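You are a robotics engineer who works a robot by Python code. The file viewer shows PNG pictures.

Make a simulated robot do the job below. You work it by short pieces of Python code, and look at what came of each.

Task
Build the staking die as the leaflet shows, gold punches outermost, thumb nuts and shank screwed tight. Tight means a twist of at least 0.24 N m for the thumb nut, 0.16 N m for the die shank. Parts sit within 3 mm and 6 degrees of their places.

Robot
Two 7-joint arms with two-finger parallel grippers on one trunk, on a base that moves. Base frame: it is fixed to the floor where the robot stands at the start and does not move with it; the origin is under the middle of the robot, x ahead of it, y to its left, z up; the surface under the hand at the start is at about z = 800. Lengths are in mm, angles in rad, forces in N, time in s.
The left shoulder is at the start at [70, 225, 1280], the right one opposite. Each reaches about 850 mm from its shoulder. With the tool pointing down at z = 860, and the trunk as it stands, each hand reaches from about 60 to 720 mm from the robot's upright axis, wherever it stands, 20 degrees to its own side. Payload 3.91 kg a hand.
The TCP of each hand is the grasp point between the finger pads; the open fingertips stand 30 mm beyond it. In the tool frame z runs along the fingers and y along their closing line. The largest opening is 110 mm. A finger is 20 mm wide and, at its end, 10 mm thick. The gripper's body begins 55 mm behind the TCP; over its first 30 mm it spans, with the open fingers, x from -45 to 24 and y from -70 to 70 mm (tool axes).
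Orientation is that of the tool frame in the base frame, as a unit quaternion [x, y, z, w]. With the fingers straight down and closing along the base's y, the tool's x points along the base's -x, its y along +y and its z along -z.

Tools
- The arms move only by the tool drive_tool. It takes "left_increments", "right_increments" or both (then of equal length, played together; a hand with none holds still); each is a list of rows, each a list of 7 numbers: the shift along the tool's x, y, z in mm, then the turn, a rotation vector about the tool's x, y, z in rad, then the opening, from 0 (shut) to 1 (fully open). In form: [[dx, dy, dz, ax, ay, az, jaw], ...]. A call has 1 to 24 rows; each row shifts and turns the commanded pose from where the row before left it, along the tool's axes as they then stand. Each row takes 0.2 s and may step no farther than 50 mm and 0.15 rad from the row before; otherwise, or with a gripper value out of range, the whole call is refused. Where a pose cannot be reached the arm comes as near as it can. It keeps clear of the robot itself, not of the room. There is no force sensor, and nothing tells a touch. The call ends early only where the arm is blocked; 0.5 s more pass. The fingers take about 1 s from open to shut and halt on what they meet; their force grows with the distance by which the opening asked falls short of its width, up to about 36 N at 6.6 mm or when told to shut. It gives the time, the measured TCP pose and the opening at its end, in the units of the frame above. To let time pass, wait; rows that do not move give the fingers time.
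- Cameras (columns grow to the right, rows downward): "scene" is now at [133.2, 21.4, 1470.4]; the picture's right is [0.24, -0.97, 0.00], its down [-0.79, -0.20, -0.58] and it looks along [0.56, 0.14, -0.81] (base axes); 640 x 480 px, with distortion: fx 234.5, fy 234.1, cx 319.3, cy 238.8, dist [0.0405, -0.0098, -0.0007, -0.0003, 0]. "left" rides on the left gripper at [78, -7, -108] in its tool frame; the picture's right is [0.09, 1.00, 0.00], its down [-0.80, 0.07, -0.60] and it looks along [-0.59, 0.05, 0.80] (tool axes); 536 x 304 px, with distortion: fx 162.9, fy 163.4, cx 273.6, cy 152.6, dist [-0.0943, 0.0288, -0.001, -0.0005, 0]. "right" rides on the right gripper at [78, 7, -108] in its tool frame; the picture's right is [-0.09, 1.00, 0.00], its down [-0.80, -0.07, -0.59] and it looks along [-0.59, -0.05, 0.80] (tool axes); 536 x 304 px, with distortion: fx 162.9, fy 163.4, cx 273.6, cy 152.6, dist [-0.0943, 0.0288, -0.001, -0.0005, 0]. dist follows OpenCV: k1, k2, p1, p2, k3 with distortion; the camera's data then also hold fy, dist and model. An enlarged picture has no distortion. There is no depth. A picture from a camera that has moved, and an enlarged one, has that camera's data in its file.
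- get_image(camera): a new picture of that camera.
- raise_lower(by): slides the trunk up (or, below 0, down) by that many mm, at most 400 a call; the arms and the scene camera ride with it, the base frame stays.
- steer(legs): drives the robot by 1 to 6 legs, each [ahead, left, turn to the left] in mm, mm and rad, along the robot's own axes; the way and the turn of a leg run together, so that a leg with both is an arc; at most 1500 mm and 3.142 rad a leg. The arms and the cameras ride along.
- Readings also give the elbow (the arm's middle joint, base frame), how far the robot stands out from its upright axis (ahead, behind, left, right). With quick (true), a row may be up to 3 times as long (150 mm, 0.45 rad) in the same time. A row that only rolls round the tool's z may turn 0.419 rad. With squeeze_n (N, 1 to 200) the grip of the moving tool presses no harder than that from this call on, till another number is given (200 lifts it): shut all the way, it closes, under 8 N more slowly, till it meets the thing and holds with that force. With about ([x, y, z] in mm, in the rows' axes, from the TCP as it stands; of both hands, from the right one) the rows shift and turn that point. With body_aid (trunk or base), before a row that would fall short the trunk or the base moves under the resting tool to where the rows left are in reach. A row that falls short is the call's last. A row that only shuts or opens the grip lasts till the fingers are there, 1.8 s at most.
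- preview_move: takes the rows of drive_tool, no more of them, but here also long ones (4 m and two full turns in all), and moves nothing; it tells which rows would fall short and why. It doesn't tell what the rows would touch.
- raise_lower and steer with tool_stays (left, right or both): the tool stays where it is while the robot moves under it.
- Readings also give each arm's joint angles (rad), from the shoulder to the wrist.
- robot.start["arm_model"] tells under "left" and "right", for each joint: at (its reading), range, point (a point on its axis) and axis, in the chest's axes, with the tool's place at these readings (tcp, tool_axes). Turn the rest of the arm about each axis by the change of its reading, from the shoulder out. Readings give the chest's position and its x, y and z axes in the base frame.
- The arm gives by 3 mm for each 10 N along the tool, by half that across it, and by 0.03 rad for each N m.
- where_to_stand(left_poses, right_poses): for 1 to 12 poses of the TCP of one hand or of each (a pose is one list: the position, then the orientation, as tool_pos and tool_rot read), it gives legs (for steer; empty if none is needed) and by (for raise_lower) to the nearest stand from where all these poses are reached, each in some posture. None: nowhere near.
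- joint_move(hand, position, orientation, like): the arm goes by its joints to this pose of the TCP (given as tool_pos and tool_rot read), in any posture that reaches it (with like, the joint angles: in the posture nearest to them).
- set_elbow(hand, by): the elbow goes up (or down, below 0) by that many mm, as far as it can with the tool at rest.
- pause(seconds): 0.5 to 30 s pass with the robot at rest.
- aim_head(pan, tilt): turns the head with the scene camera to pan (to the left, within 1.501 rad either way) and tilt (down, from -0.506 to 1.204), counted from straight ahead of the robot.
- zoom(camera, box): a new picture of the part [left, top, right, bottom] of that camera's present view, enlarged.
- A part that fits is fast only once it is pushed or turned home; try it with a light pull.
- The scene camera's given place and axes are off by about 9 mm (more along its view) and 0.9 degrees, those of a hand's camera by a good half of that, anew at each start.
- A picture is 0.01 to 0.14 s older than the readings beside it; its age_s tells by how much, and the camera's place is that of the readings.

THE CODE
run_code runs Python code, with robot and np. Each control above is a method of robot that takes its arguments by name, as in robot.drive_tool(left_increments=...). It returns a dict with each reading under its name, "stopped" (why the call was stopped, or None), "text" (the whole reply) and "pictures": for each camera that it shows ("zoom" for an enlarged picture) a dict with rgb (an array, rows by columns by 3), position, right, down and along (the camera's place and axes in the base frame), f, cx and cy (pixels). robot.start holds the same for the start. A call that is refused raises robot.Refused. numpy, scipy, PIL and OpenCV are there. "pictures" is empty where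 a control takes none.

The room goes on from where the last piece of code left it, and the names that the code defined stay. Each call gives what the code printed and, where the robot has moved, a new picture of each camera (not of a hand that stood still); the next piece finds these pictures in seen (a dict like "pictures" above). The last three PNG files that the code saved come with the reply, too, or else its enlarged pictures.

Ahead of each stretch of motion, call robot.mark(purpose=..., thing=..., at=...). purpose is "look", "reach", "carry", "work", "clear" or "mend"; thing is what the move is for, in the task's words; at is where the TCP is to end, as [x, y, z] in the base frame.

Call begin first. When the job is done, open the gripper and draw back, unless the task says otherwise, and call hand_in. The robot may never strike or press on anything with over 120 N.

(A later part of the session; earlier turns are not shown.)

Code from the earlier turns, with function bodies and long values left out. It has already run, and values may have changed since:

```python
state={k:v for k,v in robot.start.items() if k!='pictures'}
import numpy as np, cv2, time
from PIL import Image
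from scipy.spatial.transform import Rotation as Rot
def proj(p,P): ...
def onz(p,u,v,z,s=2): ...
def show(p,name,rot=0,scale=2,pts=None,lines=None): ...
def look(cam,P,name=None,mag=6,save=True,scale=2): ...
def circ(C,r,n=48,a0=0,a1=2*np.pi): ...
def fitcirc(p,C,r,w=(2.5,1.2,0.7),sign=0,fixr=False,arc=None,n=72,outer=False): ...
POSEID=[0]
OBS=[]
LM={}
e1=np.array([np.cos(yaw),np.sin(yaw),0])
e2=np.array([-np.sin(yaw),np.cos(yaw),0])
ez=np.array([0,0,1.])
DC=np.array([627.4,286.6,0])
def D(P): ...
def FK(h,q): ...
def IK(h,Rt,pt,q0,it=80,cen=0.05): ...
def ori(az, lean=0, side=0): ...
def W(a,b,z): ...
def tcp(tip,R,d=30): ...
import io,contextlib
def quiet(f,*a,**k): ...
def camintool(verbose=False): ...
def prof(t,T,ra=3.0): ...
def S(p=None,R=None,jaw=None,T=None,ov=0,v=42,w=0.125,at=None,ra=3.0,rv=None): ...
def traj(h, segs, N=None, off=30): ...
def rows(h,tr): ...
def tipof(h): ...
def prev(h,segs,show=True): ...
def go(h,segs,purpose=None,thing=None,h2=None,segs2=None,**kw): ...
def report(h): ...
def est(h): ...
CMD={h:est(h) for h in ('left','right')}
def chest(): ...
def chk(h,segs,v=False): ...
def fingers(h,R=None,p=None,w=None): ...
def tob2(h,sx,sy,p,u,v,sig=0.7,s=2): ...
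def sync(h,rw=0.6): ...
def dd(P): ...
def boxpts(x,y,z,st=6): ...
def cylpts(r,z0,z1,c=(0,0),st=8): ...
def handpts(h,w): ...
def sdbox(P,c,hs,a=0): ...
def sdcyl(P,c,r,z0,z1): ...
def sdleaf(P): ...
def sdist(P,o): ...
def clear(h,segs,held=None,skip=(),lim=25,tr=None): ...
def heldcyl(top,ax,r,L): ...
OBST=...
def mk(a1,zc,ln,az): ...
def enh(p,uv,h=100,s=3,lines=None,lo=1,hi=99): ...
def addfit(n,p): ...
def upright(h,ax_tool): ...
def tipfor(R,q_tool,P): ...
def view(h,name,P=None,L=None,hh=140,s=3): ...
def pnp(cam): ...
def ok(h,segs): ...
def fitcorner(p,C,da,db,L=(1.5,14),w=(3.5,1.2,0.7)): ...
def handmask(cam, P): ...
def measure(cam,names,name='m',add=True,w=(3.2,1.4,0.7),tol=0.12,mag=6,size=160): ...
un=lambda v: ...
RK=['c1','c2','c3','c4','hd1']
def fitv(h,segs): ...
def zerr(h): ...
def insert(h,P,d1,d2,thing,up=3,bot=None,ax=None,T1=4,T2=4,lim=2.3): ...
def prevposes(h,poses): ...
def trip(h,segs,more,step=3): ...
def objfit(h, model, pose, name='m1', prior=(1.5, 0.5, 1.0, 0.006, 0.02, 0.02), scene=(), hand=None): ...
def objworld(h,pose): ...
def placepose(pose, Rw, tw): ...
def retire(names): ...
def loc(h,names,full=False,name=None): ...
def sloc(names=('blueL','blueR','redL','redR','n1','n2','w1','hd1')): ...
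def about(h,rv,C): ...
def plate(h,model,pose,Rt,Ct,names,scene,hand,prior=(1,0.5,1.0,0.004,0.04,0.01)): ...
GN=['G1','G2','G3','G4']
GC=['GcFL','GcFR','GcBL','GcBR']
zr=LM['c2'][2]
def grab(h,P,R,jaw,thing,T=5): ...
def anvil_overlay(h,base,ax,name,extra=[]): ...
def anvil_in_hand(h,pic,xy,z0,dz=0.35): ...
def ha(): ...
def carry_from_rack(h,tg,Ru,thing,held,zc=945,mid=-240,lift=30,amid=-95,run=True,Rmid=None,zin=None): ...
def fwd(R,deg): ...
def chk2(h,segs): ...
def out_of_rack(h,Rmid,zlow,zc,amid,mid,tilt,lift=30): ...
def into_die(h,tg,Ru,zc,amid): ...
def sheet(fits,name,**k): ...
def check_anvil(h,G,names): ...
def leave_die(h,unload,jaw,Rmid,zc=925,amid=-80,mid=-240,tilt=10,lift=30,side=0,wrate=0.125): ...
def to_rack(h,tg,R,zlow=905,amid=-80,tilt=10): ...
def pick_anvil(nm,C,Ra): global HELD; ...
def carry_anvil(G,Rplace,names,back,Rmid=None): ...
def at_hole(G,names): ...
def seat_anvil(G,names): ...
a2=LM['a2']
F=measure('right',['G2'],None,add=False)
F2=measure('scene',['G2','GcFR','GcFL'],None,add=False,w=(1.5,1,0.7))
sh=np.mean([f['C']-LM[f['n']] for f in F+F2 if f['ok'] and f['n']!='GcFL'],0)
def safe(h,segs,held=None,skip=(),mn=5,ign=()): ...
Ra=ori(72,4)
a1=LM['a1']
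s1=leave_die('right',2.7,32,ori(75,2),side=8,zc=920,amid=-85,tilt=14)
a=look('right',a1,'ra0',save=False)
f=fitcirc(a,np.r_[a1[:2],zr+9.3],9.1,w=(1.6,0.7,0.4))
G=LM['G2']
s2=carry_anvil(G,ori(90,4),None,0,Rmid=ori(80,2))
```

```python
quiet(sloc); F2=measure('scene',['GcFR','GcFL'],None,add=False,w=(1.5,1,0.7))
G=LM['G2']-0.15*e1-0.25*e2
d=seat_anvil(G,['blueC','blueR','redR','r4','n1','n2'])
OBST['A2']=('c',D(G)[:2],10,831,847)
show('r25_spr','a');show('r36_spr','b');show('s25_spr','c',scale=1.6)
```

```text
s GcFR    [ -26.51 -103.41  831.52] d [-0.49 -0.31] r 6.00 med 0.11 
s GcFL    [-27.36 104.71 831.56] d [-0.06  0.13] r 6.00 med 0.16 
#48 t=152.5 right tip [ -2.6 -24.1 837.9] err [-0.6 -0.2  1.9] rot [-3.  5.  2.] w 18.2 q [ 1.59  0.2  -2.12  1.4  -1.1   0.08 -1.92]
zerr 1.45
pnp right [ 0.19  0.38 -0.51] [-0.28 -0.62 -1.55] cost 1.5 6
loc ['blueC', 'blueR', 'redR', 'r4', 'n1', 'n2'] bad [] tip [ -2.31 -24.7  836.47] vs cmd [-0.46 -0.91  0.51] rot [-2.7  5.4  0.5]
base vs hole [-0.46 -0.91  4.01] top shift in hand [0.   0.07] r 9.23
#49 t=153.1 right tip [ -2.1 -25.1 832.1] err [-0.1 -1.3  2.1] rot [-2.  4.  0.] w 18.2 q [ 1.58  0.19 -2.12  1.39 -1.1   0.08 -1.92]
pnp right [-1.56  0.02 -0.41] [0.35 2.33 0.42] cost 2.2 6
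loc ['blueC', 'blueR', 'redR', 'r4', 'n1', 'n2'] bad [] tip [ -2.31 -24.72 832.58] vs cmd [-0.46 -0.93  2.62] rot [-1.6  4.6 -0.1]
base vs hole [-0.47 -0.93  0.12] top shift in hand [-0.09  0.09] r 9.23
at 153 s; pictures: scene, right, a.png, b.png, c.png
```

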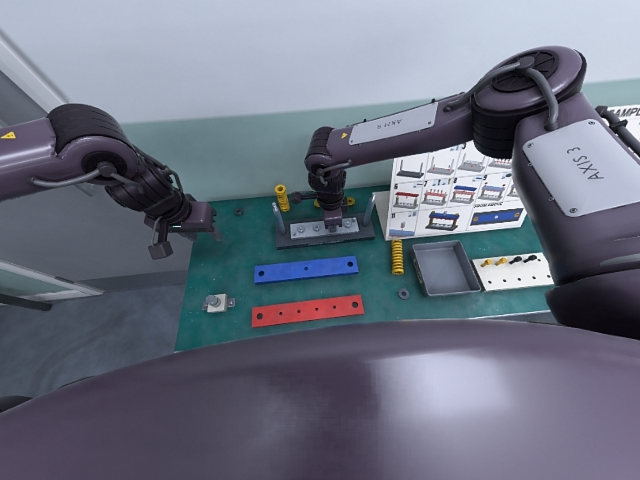

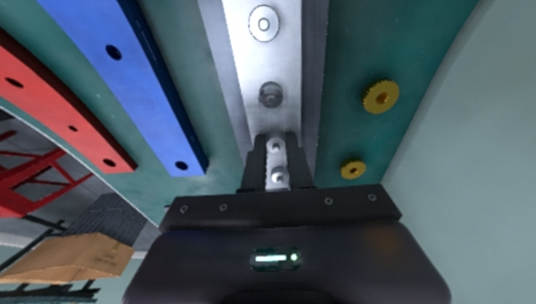

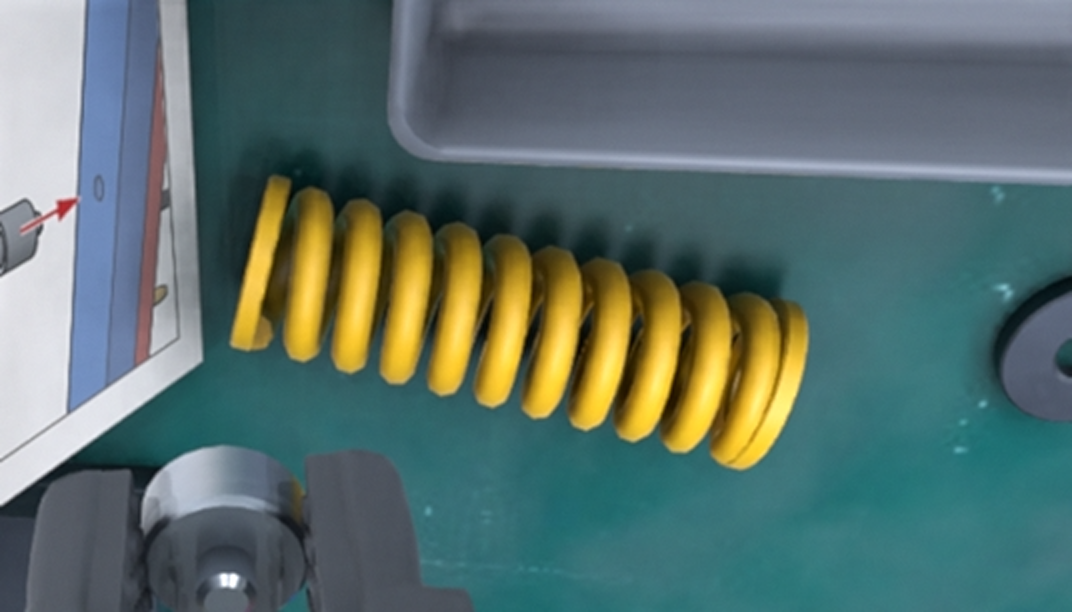

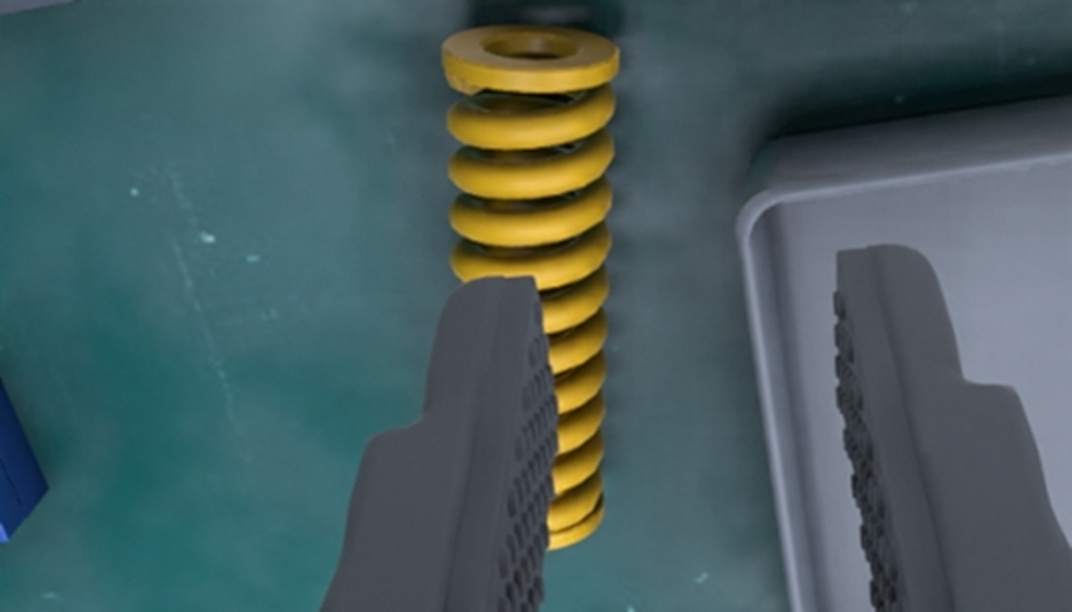

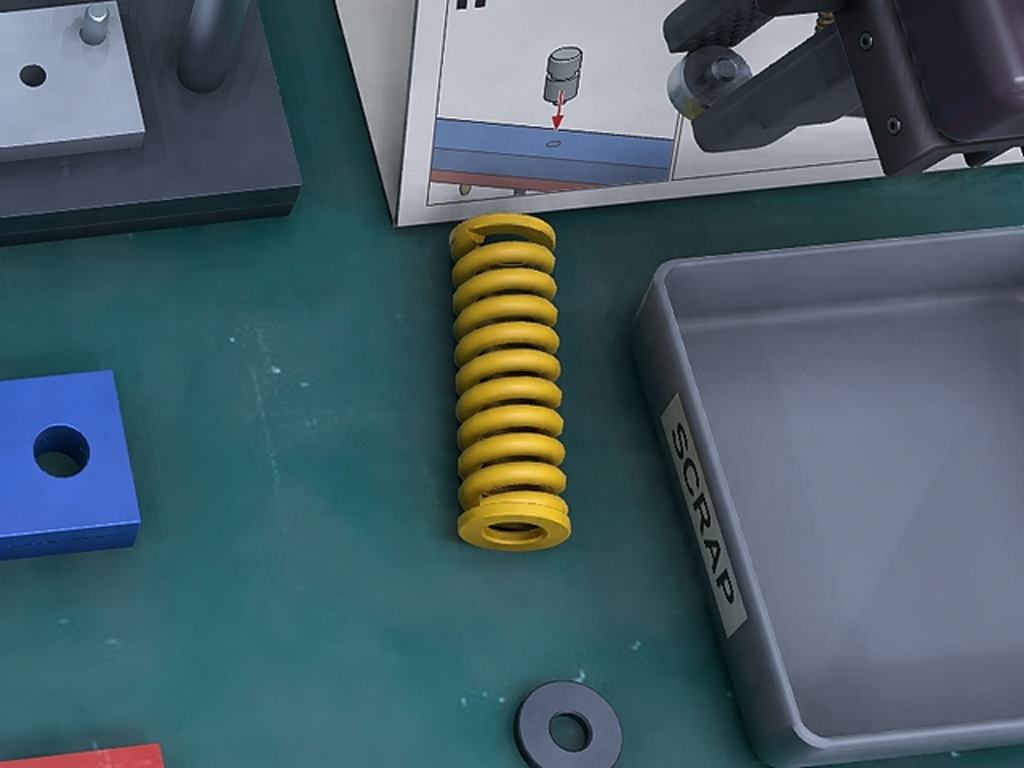

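```python
sn=onz('s25_spr',514,526,815.8,s=1.6); sf=onz('r36_spr',531,45,815.8); print(D(sn),D(sf),np.linalg.norm(sf-sn))
sa=un(sf-sn); saz=np.degrees(np.arctan2(sa@e2,sa@e1)); print(saz)
def ring(C,ax,r,n=32):
    u=un(np.cross(ax,[0.3,0.1,0.9])); v=np.cross(ax,u); t=np.linspace(0,2*np.pi,n+1); return C+r*(np.outer(np.cos(t),u)+np.outer(np.sin(t),v))
Ls=[ring(sn,sa,16),ring(sf,sa,16),ring(sn,sa,8.6)]
Image.fromarray(np.hstack([show('r25_spr',None,scale=1.3,lines=Ls),cv2.resize(show('s25_spr',None,scale=1.3,lines=Ls),(531,398))])).save('f.png')
OBST['spr1']=('b',np.r_[D((sn+sf)/2)[:2],816],(49,16,16),np.radians(saz))
OBST['w1']=('c',D(LM['w1'])[:2],15,800,806)
ptR=LM['ptR']; print(D(ptR))
def static(h,R,tip,jaw,held=None,skip=()):
    Rd_=np.stack([e1,e2,ez],1); hp=handpts(h,jaw); p=tcp(tip,R); out=[]
    if held is not None: hp['held']=held
    for pn,Q in hp.items():
        P=(Q@R.T+p-DC)@Rd_
        out+=[(round(float(sdist(P,o).min()),1),pn,on) for on,o in OBST.items() if on not in skip]
    Rb,pb=chest(); q,err,mg,P=IK(h,Rb.T@R,Rb.T@(p-pb),state[h+'_joint angles'],it=100)
    return sorted(out)[:3],round(err,1),round(mg,2),q
for ln in (-10,0,10):
  for g in (28,40):
    Rk=ori(saz,ln); tipk=sf-sa*g-[0,0,9]
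    ax_t=Rk.T@sa; bot_t=Rk.T@(sn-tcp(tipk,Rk))
    print('pick',ln,g,static('right',Rk,tipk,44,skip=('spr1','table')))
    for az in (0,15,30):
        Rq=ori(az,ln-90)
        print('   place',az,static('right',Rq,tipfor(Rq,bot_t,np.r_[ptR[:2],821.6]),32,skip=('spr1','postR')),static('right',Rq,tipfor(Rq,bot_t,np.r_[ptR[:2],990]),32,skip=('spr1','postR'))[1:3],(Rq@ax_t).round(2))
```

```text
[-164.58 -190.37  815.8 ] [ -68.64 -212.25  815.8 ] 98.40626238573617
-12.844538227569124
[  -1.08 -127.74  976.44]
pick -10 28 ([(-3.1, 'finger', 'tray'), (21.7, 'finger', 'leaf'), (36.2, 'cam', 'leaf')], np.float64(0.0), np.float64(0.45), array([ 1.24,  1.03, -1.83,  1.95, -1.02, -0.51, -0.53]))
   place 0 ([(-9.9, 'body', 'table'), (5.0, 'body', 'blue'), (5.2, 'body', 'red')], np.float64(0.0), np.float64(0.37), array([-0.12,  0.46, -0.88,  1.54,  1.02,  0.28, -2.64])) (np.float64(0.0), np.float64(0.12)) [0. 0. 1.]
   place 15 ([(-9.9, 'body', 'table'), (-3.2, 'body', 'tray'), (2.8, 'body', 'w1')], np.float64(0.0), np.float64(0.54), array([-0.04,  0.68, -0.99,  1.56,  0.92,  0.34, -2.45])) (np.float64(0.0), np.float64(0.37)) [0. 0. 1.]
   place 30 ([(-18.4, 'body', 'tray'), (-9.9, 'body', 'table'), (-9.1, 'body', 'leaf')], np.float64(0.0), np.float64(0.62), array([ 0.1 ,  0.83, -1.13,  1.51,  0.85,  0.48, -2.26])) (np.float64(0.0), np.float64(0.43)) [0. 0. 1.]
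pick -10 40 ([(-0.5, 'finger', 'tray'), (31.7, 'finger', 'leaf'), (45.5, 'body', 'tray')], np.float64(0.0), np.float64(0.45), array([ 1.23,  1.05, -1.83,  1.99, -1.02, -0.53, -0.51]))
   place 0 ([(-21.9, 'body', 'table'), (-7.0, 'body', 'blue'), (-0.1, 'body', 'red')], np.float64(0.0), np.float64(0.38), array([-0.12,  0.43, -0.87,  1.49,  1.02,  0.31, -2.62])) (np.float64(0.0), np.float64(0.14)) [0. 0. 1.]
   place 15 ([(-21.9, 'body', 'table'), (-6.1, 'body', 'tray'), (3.0, 'body', 'leaf')], np.float64(0.0), np.float64(0.55), array([-0.05,  0.64, -0.98,  1.51,  0.92,  0.37, -2.44])) (np.float64(0.0), np.float64(0.4)) [0. 0. 1.]
   place 30 ([(-21.9, 'body', 'table'), (-18.2, 'body', 'tray'), (-15.2, 'body', 'leaf')], np.float64(0.0), np.float64(0.62), array([ 0.09,  0.79, -1.11,  1.46,  0.84,  0.51, -2.26])) (np.float64(0.0), np.float64(0.46)) [0. 0. 1.]
pick 0 28 ([(-2.8, 'finger', 'tray'), (8.4, 'cam', 'leaf'), (20.7, 'finger', 'leaf')], np.float64(0.0), np.float64(0.39), array([ 1.38,  0.94, -1.95,  1.83, -1.08, -0.24, -0.5 ]))
   place 0 ([(26.0, 'body', 'blue'), (26.3, 'finger', 'leaf'), (36.2, 'body', 'table')], np.float64(0.0), np.float64(0.35), array([-0.06,  0.6 , -1.01,  1.71,  1.04, -0.01, -2.66])) (np.float64(0.0), np.float64(0.09)) [0. 0. 1.]
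   place 15 ([(16.7, 'body', 'tray'), (17.6, 'finger', 'leaf'), (23.8, 'body', 'leaf')], np.float64(0.0), np.float64(0.52), array([ 0.1 ,  0.84, -1.2 ,  1.72,  0.94,  0.05, -2.42])) (np.float64(0.0), np.float64(0.25)) [0. 0. 1.]
   place 30 ([(-1.0, 'body', 'tray'), (4.8, 'body', 'leaf'), (10.1, 'finger', 'leaf')], np.float64(0.0), np.float64(0.63), array([ 0.29,  0.99, -1.39,  1.67,  0.84,  0.22, -2.23])) (np.float64(0.0), np.float64(0.31)) [0. 0. 1.]
pick 0 40 ([(-1.2, 'finger', 'tray'), (18.5, 'cam', 'leaf'), (30.7, 'finger', 'leaf')], np.float64(0.0), np.float64(0.39), array([ 1.37,  0.96, -1.95,  1.87, -1.08, -0.26, -0.48]))
   place 0 ([(14.0, 'body', 'blue'), (24.2, 'body', 'table'), (25.7, 'finger', 'dowR')], np.float64(0.0), np.float64(0.36), array([-0.07,  0.58, -1.  ,  1.66,  1.04,  0.01, -2.64])) (np.float64(0.0), np.float64(0.11)) [0. 0. 1.]
   place 15 ([(8.2, 'body', 'tray'), (16.2, 'finger', 'leaf'), (16.3, 'body', 'blue')], np.float64(0.0), np.float64(0.53), array([ 0.08,  0.81, -1.19,  1.67,  0.94,  0.07, -2.42])) (np.float64(0.0), np.float64(0.28)) [0. 0. 1.]
   place 30 ([(-13.0, 'body', 'tray'), (-1.3, 'body', 'leaf'), (8.3, 'finger', 'leaf')], np.float64(0.0), np.float64(0.63), array([ 0.27,  0.96, -1.37,  1.63,  0.84,  0.24, -2.23])) (np.float64(0.0), np.float64(0.34)) [0. 0. 1.]
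pick 10 28 ([(-18.6, 'cam', 'leaf'), (-2.6, 'finger', 'tray'), (19.9, 'finger', 'leaf')], np.float64(0.0), np.float64(0.35), array([ 1.46,  0.84, -2.05,  1.68, -1.11,  0.02, -0.52]))
   place 0 ([(26.3, 'finger', 'leaf'), (37.9, 'finger', 'dowR'), (40.9, 'finger', 'A1')], np.float64(0.0), np.float64(0.37), array([ 0.07,  0.73, -1.17,  1.84,  1.06, -0.32, -2.63])) (np.float64(0.0), np.float64(0.1)) [0. 0. 1.]
   place 15 ([(18.8, 'finger', 'leaf'), (37.1, 'body', 'leaf'), (38.9, 'finger', 'dowR')], np.float64(0.0), np.float64(0.55), array([ 0.32,  0.97, -1.44,  1.86,  0.92, -0.23, -2.36])) (np.float64(0.0), np.float64(0.16)) [0. 0. 1.]
   place 30 ([(11.3, 'finger', 'leaf'), (17.5, 'body', 'leaf'), (35.1, 'body', 'tray')], np.float64(0.0), np.float64(0.69), array([ 0.49,  1.1 , -1.56,  1.82,  0.73,  0.01, -2.2 ])) (np.float64(0.0), np.float64(0.21)) [0. 0. 1.]
pick 10 40 ([(-8.5, 'cam', 'leaf'), (-2.3, 'finger', 'tray'), (30.0, 'finger', 'leaf')], np.float64(0.0), np.float64(0.35), array([ 1.46,  0.86, -2.04,  1.72, -1.11, -0.  , -0.5 ]))
   place 0 ([(26.0, 'finger', 'dowR'), (26.3, 'finger', 'leaf'), (30.9, 'finger', 'A1')], np.float64(0.0), np.float64(0.39), array([ 0.06,  0.71, -1.16,  1.8 ,  1.05, -0.29, -2.61])) (np.float64(0.0), np.float64(0.12)) [0. 0. 1.]
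   place 15 ([(17.4, 'finger', 'leaf'), (27.4, 'finger', 'dowR'), (29.9, 'finger', 'A1')], np.float64(0.0), np.float64(0.55), array([ 0.3 ,  0.95, -1.43,  1.82,  0.92, -0.2 , -2.36])) (np.float64(0.0), np.float64(0.18)) [0. 0. 1.]
   place 30 ([(9.4, 'finger', 'leaf'), (11.4, 'body', 'leaf'), (23.8, 'body', 'tray')], np.float64(0.0), np.float64(0.73), array([ 0.46,  1.08, -1.55,  1.78,  0.74,  0.03, -2.2 ])) (np.float64(0.0), np.float64(0.24)) [0. 0. 1.]
at 153 s; pictures: f.png
```

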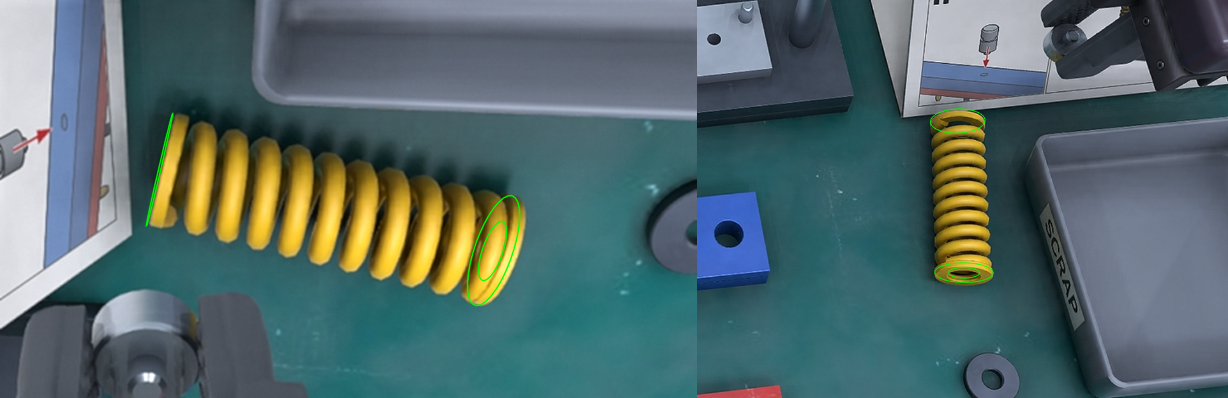

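```python
def rotax(ax,deg): return Rot.from_rotvec(un(np.asarray(ax,float))*np.radians(deg)).as_matrix()
Rk=rotax(sa,-8)@ori(saz,0); print('tool z',D(DC+Rk[:,2]))
g=38; Pk=sf-sa*g; tipk=Pk+Rk[:,2]*7+Rk[:,1]*np.sign(Rk[:,1]@e2)*1.5
print(static('right',Rk,tipk,41,skip=('spr1',)))
t0=tipof('right'); d0=D(t0); pre=tipk-Rk[:,2]*50; dpre=D(pre)
s1=[S(p=t0+[0,0,2.6],T=1),S(jaw=41,T=1),S(p=t0+[0,0,30],T=3,ra=1),S(p=t0+[0,0,930-t0[2]],at=4,T=6),S(p=W(dpre[0],d0[1],930),at=4,T=7),S(p=W(dpre[0],dpre[1],930),at=8,T=12),S(R=Rk,at=6,T=16,ra=1.5),S(p=pre,at=17,T=7)]
print(fitv('right',s1),chk2('right',s1)); clear('right',s1,lim=30,skip=('table',))
bot_t=Rk.T@(sn-tcp(tipk,Rk)); Rq=ori(10,-90)
trip('right',s1,[(Rk,tipk),(Rk,pre),(Rk,W(-110,-190,910)),(ori(0,-30),W(-90,-170,970)),(ori(5,-60),W(-60,-150,1020)),(Rq,W(-30,-130,1050)),(Rq,tipfor(Rq,bot_t,np.r_[ptR[:2],988])),(Rq,tipfor(Rq,bot_t,np.r_[ptR[:2],900])),(Rq,tipfor(Rq,bot_t,np.r_[ptR[:2],821])),(Rq,W(-60,-135,890)),(ori(30,-45),W(-90,-150,930)),(ori(60,0),W(-100,-200,930))])
```

```text
tool z [-0.03 -0.14 -0.99]
([(3.1, 'finger', 'tray'), (4.3, 'finger', 'table'), (12.7, 'cam', 'leaf')], np.float64(0.0), np.float64(0.31), array([ 1.48,  0.79, -2.09,  1.83, -1.16, -0.25, -0.32]))
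(24, np.float64(32.2), np.float64(0.124)) (np.float64(0.25), 18, np.float64(0.13), array([ 1.69,  0.77, -2.19,  1.94, -1.18, -0.13, -0.22]))
clearance [(-4.6, 'finger', 'A2', 2), (-1.6, 'finger', 'grey', 1), (8.9, 'finger', 'base', 1), (26.1, 'finger', 'spr1', 24), (27.9, 'finger', 'A3', 2), (28.0, 'finger', 'A1', 2), (28.3, 'finger', 'tray', 24), (29.2, 'cam', 'postL', 1)]
20 right hand would fall short: row 13, 14, 15, 16, 17, 18 (row 13: joint 4 at its end (1 is at the shoulder); short by 35.0 mm and 0.384 rad; another posture of the arm reaches the last pose; with body_aid the robot looks for a place from which the rows are in reach)
at 153 s; pictures: scene
```

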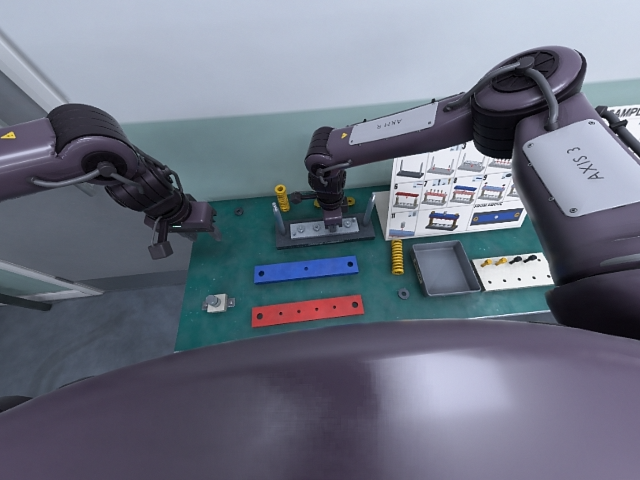

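```python
for az in (10,0,20):
    Rq=ori(az,-90)
    trip('right',s1,[(Rk,tipk),(Rk,pre),(ori(-5,-20),W(-85,-190,890)),(ori(az/2,-50),W(-60,-170,905)),(Rq,W(-50,-150,920)),(Rq,W(-45,-135,1050)),(Rq,tipfor(Rq,bot_t,np.r_[ptR[:2],988])),(Rq,tipfor(Rq,bot_t,np.r_[ptR[:2],900])),(Rq,tipfor(Rq,bot_t,np.r_[ptR[:2],821])),(Rq,W(-50,-135,890)),(ori(20,-45),W(-70,-170,910)),(ori(50,-5),W(-90,-240,920)),(ori(70,0),W(-170,-430,880))])
```

```text
21 every row is in reach
21 every row is in reach
21 every row is in reach
at 153 s; pictures: scene
```

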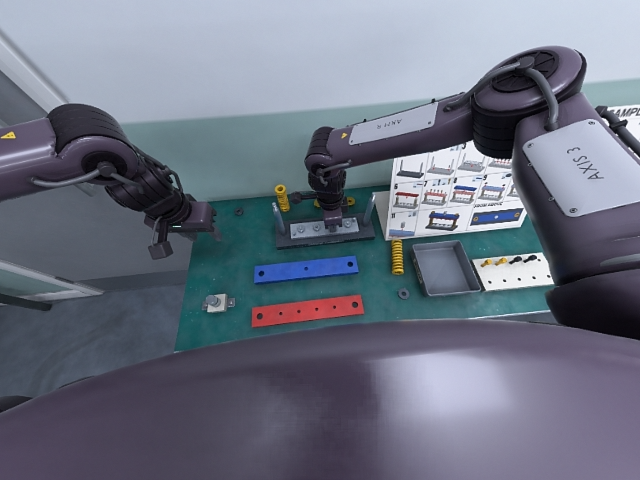

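```python
go('right',ok('right',s1),'mend','fallen spring')
LM['Lf']=LM.get('Lf',np.zeros(3))
R,p=loc('right',['blueR','blueC','redR','w1','bFR','r4','GcFR','c1'])
a=look('right',(sf+sn)/2+sa*10,'r50_spr',mag=3,save=False)
Ls=[ring(sn,sa,16),ring(sf,sa,16),ring(sf,sa,8.6)]
show(a,'a',lines=Ls+fingers('right'))
quiet(sloc); b=look('scene',W(0,0,835),'s50',scale=1.6)
```

```text
#50 t=159.5 right tip [-104.4 -198.   857.7] err [-0.4 -1.4 -0.5] rot [-3. -1.  0.] w 41.3 q [ 1.67  0.81 -2.14  1.96 -1.22 -0.16 -0.23]
pnp right [ 0.79 -0.19 -0.37] [ 2.58 -0.45  1.38] cost 37.4 6
loc ['blueR', 'blueC', 'w1', 'bFR', 'GcFR', 'c1'] bad [] tip [-103.96 -197.52  857.56] vs cmd [ 0.07 -1.   -0.61] rot [ 0.6 -1.8  1.9]
at 160 s; pictures: scene, right, a.png, s50.png
```

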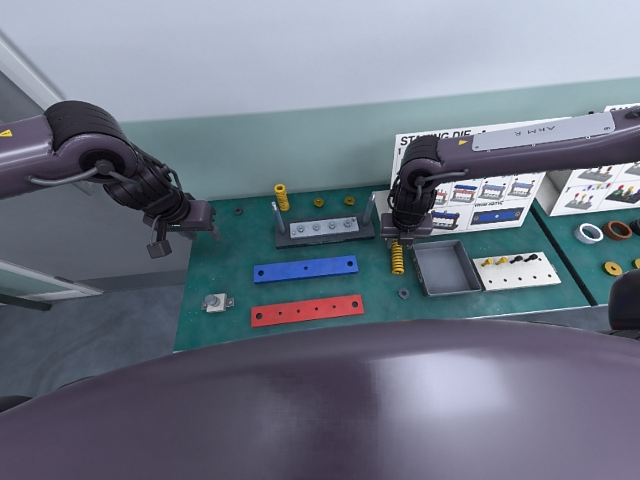

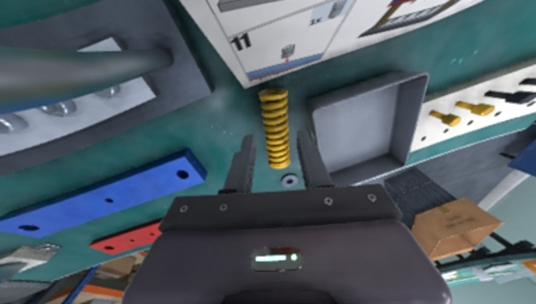

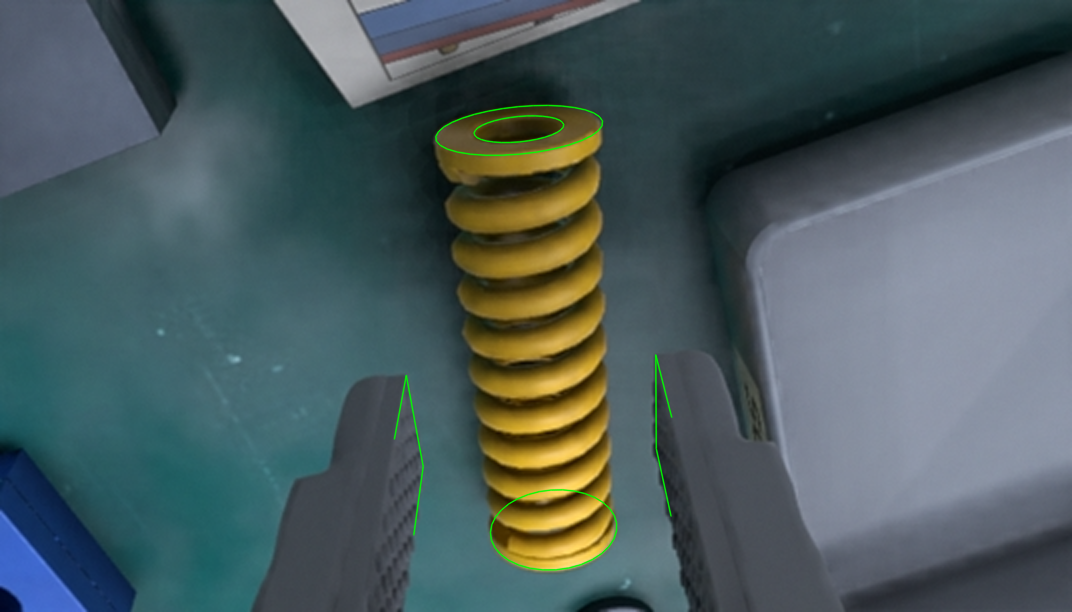

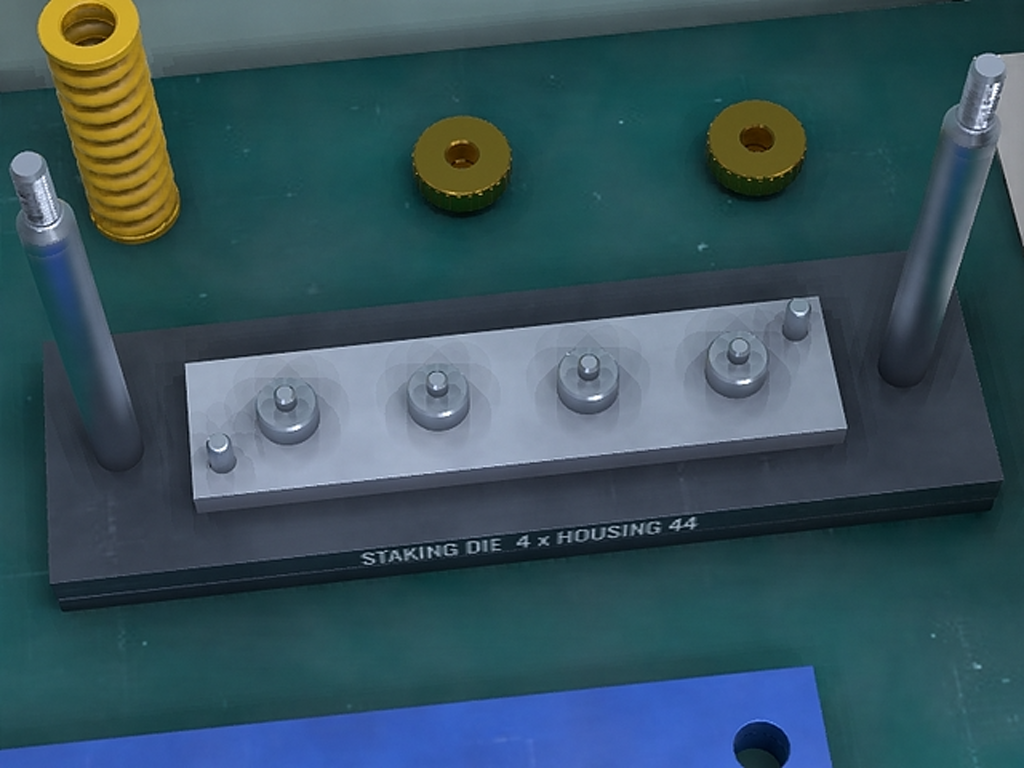

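```python
OBS[:]=[o for o in OBS if not(o['n'] in ['G1','G2','G3','G4']+GC and o['p']['view'][1]>=27)]
pnp('right'); R,p=est('right'); print(D(p+R[:,2]*30))
sync('right',1.0)
go('right',[S(p=tipk-Rk[:,2]*8,R=Rk,T=6,ra=2),S(p=tipk,T=3,ov=1,ra=1),S(jaw=0,T=1)],'mend','fallen spring')
R,p=loc('right',['blueR','blueC','w1','bFR','c1'])
a=look('right',sf-sa*25,'r51_spr',mag=2.6,save=False)
show(a,'a',lines=Ls+fingers('right'))
```

```text
pnp right [ 0.65 -0.37 -0.37] [ 2.87 -0.62  1.08] cost 5.8 5
[-104.09 -197.62  857.55]
#51 t=162.1 right tip [-106.4 -203.9  810.7] err [-0.8 -0.5  2. ] rot [-3.  1.  0.] w 30.9 q [ 1.56  0.78 -2.17  1.86 -1.12 -0.22 -0.28]
pnp right [-1.71 -0.56  0.23] [-0.66  2.5  -1.58] cost 2.7 2
loc ['blueC', 'bFR'] bad ['c1'] tip [-106.55 -203.3   809.5 ] vs cmd [-0.97  0.    0.84] rot [-4.1  5.9 -0.6]
at 162 s; pictures: scene, right, a.png
```

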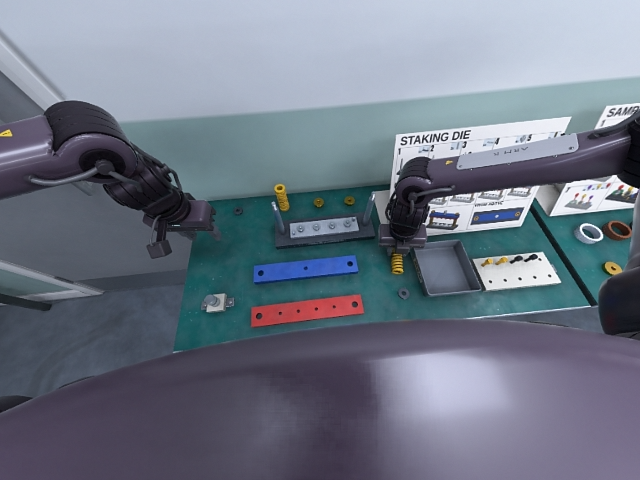

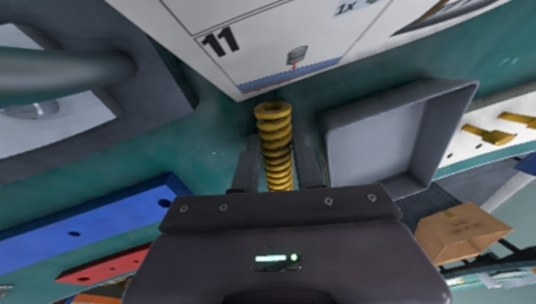

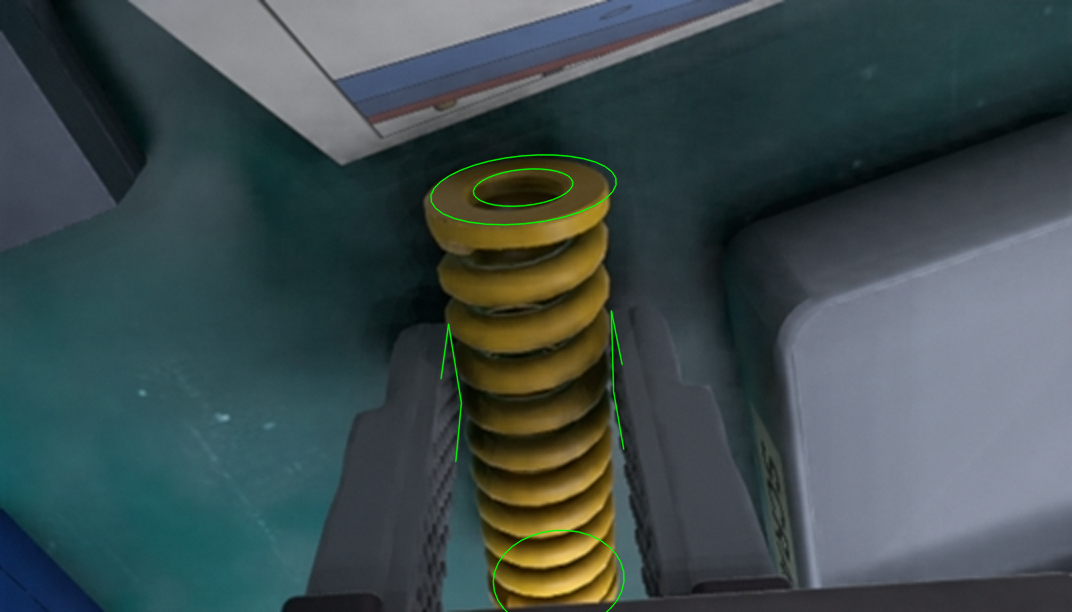

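```python
ax=R.T@sa; ax[1]=0; ax=un(ax); top=R.T@(sf-p); print(top,ax); top[1]=0
HELD=dict(top=top,ax=ax,bot=top-98*ax)
def hs():
    ax=HELD['ax']; return np.vstack([ring(HELD['top']-ax*t,ax,16,16) for t in np.linspace(0,98,14)])
OBST.pop('spr1'); sync('right',0.6)
t0=tipof('right'); Rq=ori(8,-90); Rq=Rot.from_rotvec(np.cross(Rq@ax,ez)).as_matrix()@Rq
s1=[S(p=t0-Rk[:,2]*45,T=5,ra=2),S(p=W(-92,-185,895),at=4,T=7),S(R=Rq,at=5,T=16,ra=2),S(p=W(-55,-150,925),at=8,T=12)]
print(chk2('right',s1)); go('right',safe('right',s1,hs(),skip=('table',),mn=6),'mend','fallen spring')
tg=tipfor(Rq,HELD['bot'],ptR+[0,0,10]); dg=D(tg)
s2=[S(p=W(-55,-150,dg[2]+3),T=8),S(p=W(-55,dg[1],dg[2]+3),at=2,T=6),S(p=tg,at=7,T=6)]
print(chk2('right',s2)); safe('right',s2,hs())
```

```text
[38.92  1.21 23.59] [ 1.    0.   -0.01]
(np.float64(0.11), 17, np.float64(0.84), array([ 0.18,  0.97, -1.52,  1.94,  1.3 , -0.09, -2.52]))
(21, np.float64(15.0), np.float64(0.117)) [(7.9, 'held', 'leaf', 1), (8.1, 'finger', 'tray', 1), (13.8, 'cam', 'leaf', 1), (19.8, 'held', 'tray', 1)]
#52 t=167.1 right tip [ -55.6 -149.8  925. ] err [-0.6  0.1  0. ] rot [-2.  1.  2.] w 30.9 q [ 0.45  0.96 -1.87  1.92  1.46 -0.18 -2.47]
(np.float64(0.09), 0, np.float64(0.17), array([ 0.11,  1.01, -1.1 ,  2.24,  1.01, -0.34, -2.69]))
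(13, np.float64(25.5), np.float64(0.0)) [(11.9, 'held', 'postR', 12)]
at 167 s; pictures: scene, right
```

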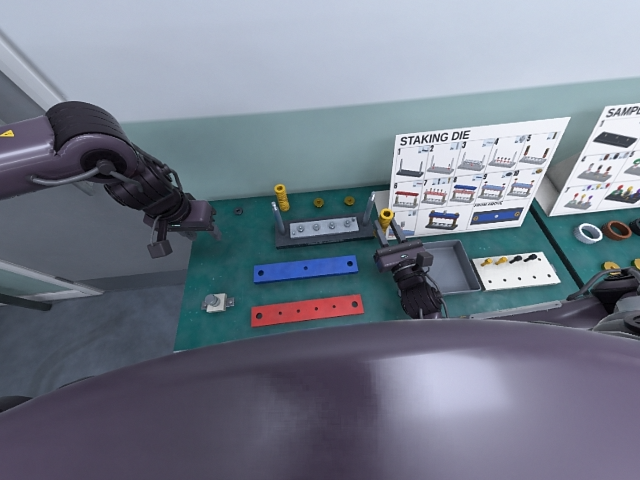

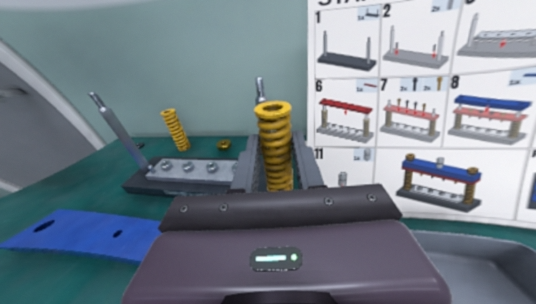

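```python
print(D(state['right_elbow']))
go('right',s2,'carry','spring'); print(D(state['right_elbow']))
quiet(sloc); quiet(loc,'left',['blueL','blueC','blueR','w2','bFL','n1'])
R,p=est('right'); top=R@HELD['top']+p; ax=R@HELD['ax']; bot=top-98*ax
print('bottom vs stud',D(bot)-D(ptR),D(DC+ax*1000))
Ls=[ring(top,ax,16,24),ring(top,ax,8.65,16),ring(bot,ax,16,24),circ(ptR,3.6,10)]
a=look('right',top,'r53',save=False); b=look('scene',bot+ax*45,'s53',save=False); c=look('left',bot+ax*30,'l53',mag=3,save=False)
Image.fromarray(np.hstack([enh(a,proj(a,top),140,2,Ls),enh(b,proj(b,bot+ax*45),140,2,Ls),enh(c,proj(c,bot+ax*35),140,2,Ls)])).save('f.png')
```

```text
[-349.73 -415.18 1106.5 ]
#53 t=170.0 right tip [   6.3 -126.5 1046.6] err [1.2 0.4 1. ] rot [-3. -2. -2.] w 30.9 q [ 0.41  1.07 -1.45  2.24  1.17 -0.38 -2.64]
[-358.86 -436.23 1129.3 ]
bottom vs stud [ 0.44 -0.88  9.09] [ -2.18   2.51 999.99]
at 170 s; pictures: scene, right, f.png
```

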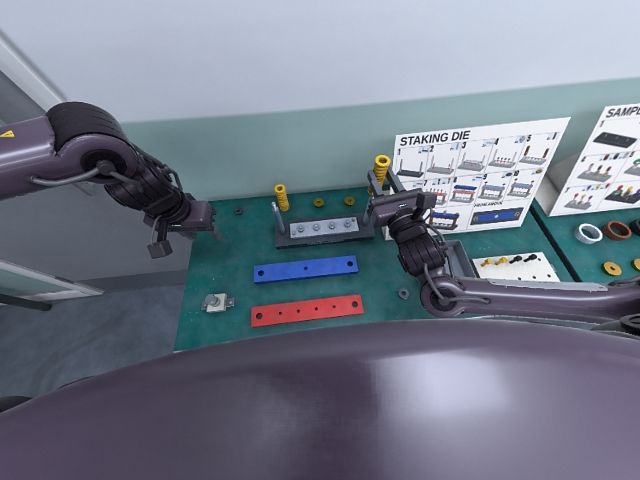

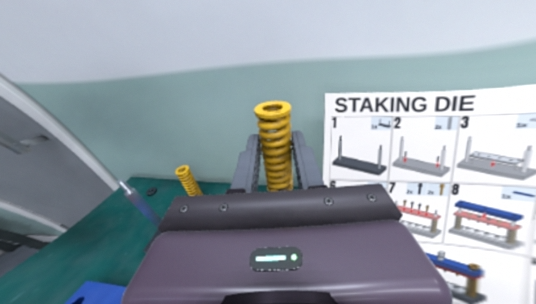

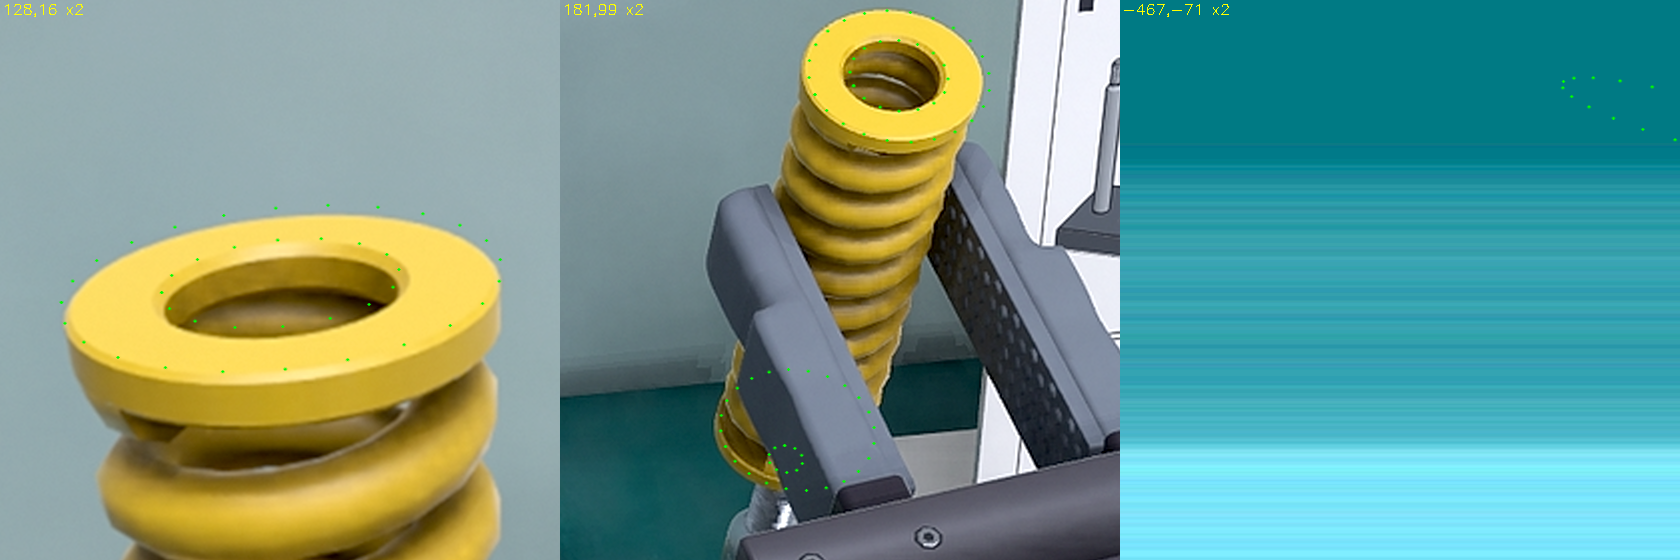

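```python
t0=tipof('right')
go('right',safe('right',[S(p=t0-0.5*e1-0.3*e2-[0,0,62],T=8,ra=2)],hs(),skip=('postR',)),'carry','spring')
print('zerr',zerr('right'))
def spring_view(h):
    quiet(sloc); R,p=est(h); top=R@HELD['top']+p; ax=R@HELD['ax']; bot=top-98*ax
    print('bottom',D(bot),D(DC+ax*1000))
    Ls=[ring(top,ax,16,24),ring(top,ax,8.65,16),ring(bot,ax,16,24)]
    a=look(h,top,'ra',save=False); b=look('scene',bot+ax*45,'sa',save=False)
    Image.fromarray(np.hstack([enh(a,proj(a,top),140,2,Ls),enh(b,proj(b,bot+ax*45),140,2,Ls)])).save('f.png')
    return bot
bot=spring_view('right')
```

```text
(8, np.float64(10.3), np.float64(0.0)) []
#54 t=171.9 right tip [   5.  -127.   983.4] err [ 0.5  0.1 -0.2] rot [-3. -2.  3.] w 30.9 q [ 0.34  0.98 -1.47  2.05  1.18 -0.27 -2.57]
zerr -0.3100513620458969
bottom [  -0.74 -127.81  923.95] [  -1.32    1.11 1000.  ]
at 172 s; pictures: scene, right, f.png
```

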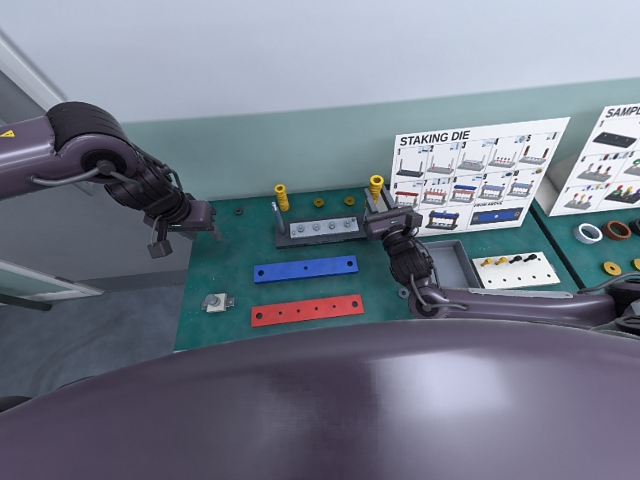

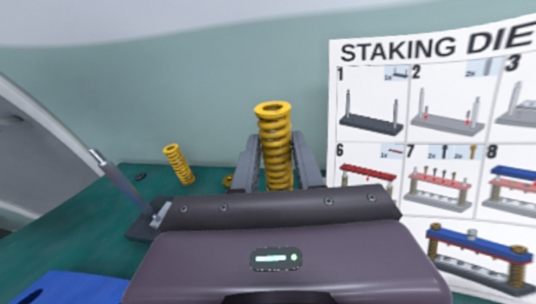

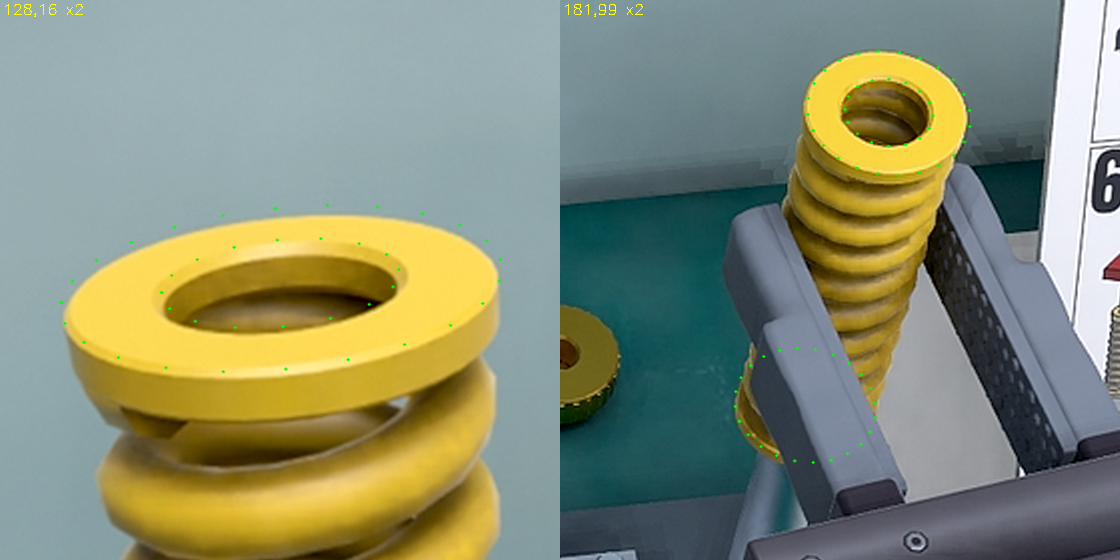

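```python
t0=tipof('right')
s=[S(p=t0-[0,0,103],T=11,ra=3)]
Rb,pb=chest(); R_,p_,_=traj('right',s)[-1]; q,err,mg,P=IK('right',Rb.T@R_,Rb.T@(p_-pb),state['right_joint angles'],it=30,cen=0.0); print(q,[D(Rb@x+pb).round(0) for x in P[3:]])
go('right',safe('right',s,hs(),skip=('postR',),ign=[('held','base')]),'carry','spring')
print('zerr',zerr('right')); bot=spring_view('right')
```

```text
[ 0.28  0.78 -1.5   1.65  1.2  -0.13 -2.4 ] [array([-362., -379., 1059.]), array([-286., -175.,  875.]), array([-213., -158.,  882.]), array([-159., -150.,  881.])]
(11, np.float64(12.9), np.float64(0.0)) [(0.4, 'held', 'base', 11), (8.1, 'held', 'grey', 11), (15.0, 'body', 'blue', 11), (15.9, 'held', 'dowR', 11), (21.2, 'finger', 'leaf', 11), (21.4, 'held', 'table', 11)]
#55 t=174.4 right tip [   5.8 -126.3  884.2] err [1.2 1.  3.3] rot [  1. -11.  -2.] w 30.9 q [ 0.28  0.79 -1.5   1.66  1.22 -0.12 -2.41]
zerr 3.2013236534642147
bottom [  -0.03 -128.17  824.12] [-10.39  -2.08 999.94]
at 174 s; pictures: scene, right, f.png
```

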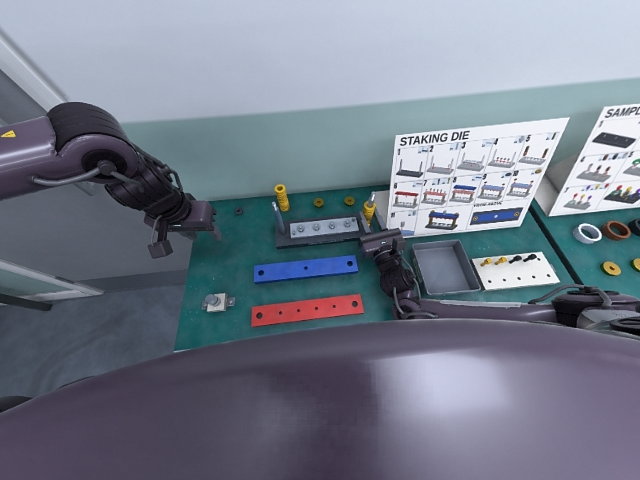

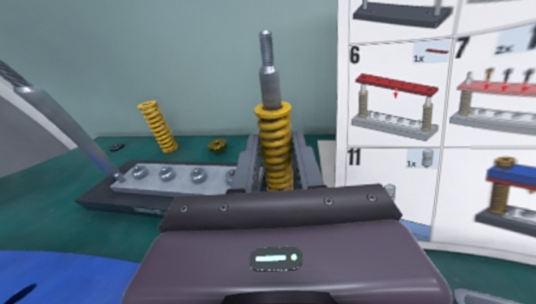

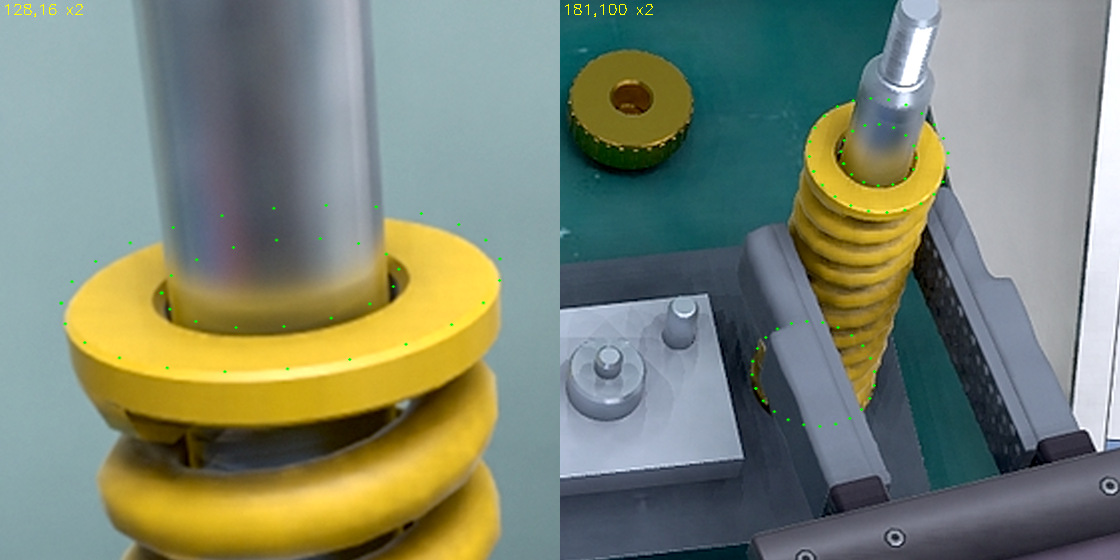

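```python
OBST['sprR']=('c',D(ptR)[:2],16,821,920)
t0=tipof('right'); R0=CMD['right'][0]
s1=[S(p=t0+[0,0,2.5],T=1),S(jaw=48,T=1),S(p=t0+[0,0,2.5]-R0[:,2]*55,T=5,ra=2),S(p=W(-80,-240,925),at=6,T=14),S(R=ori(3,-10),at=6,T=14,ra=2),S(jaw=26,at=9,T=6)]
print(fitv('right',s1)); clear('right',s1,lim=30)
p1=LM['p1']; Rn=ori(0,0)
trip('right',s1,[(ori(0,-10),W(-85,-340,910)),(ori(0,-8),W(-150,-415,900)),(Rn,p1+[0,0,20]),(Rn,p1-[0,0,11]),(Rn,p1+[0,0,40]),(ori(0,-10),W(-90,-340,930)),(ori(0,-10),W(-80,-240,960)),(ori(0,-5),W(-75,-60,990)),(Rn,W(0,72,985)),(Rn,W(0,72,932))],step=2)
```

```text
(20, np.float64(18.3), np.float64(0.116))
clearance [(-10.0, 'finger', 'sprR', 2), (-2.3, 'finger', 'postR', 2), (13.4, 'finger', 'leaf', 3), (15.7, 'body', 'blue', 1), (22.8, 'body', 'w1', 1), (26.2, 'body', 'table', 1), (28.0, 'finger', 'dowR', 1), (28.5, 'finger', 'A1', 2), (28.6, 'body', 'tray', 8), (29.4, 'body', 'leaf', 1)]
20 every row is in reach
at 174 s; pictures: scene
```

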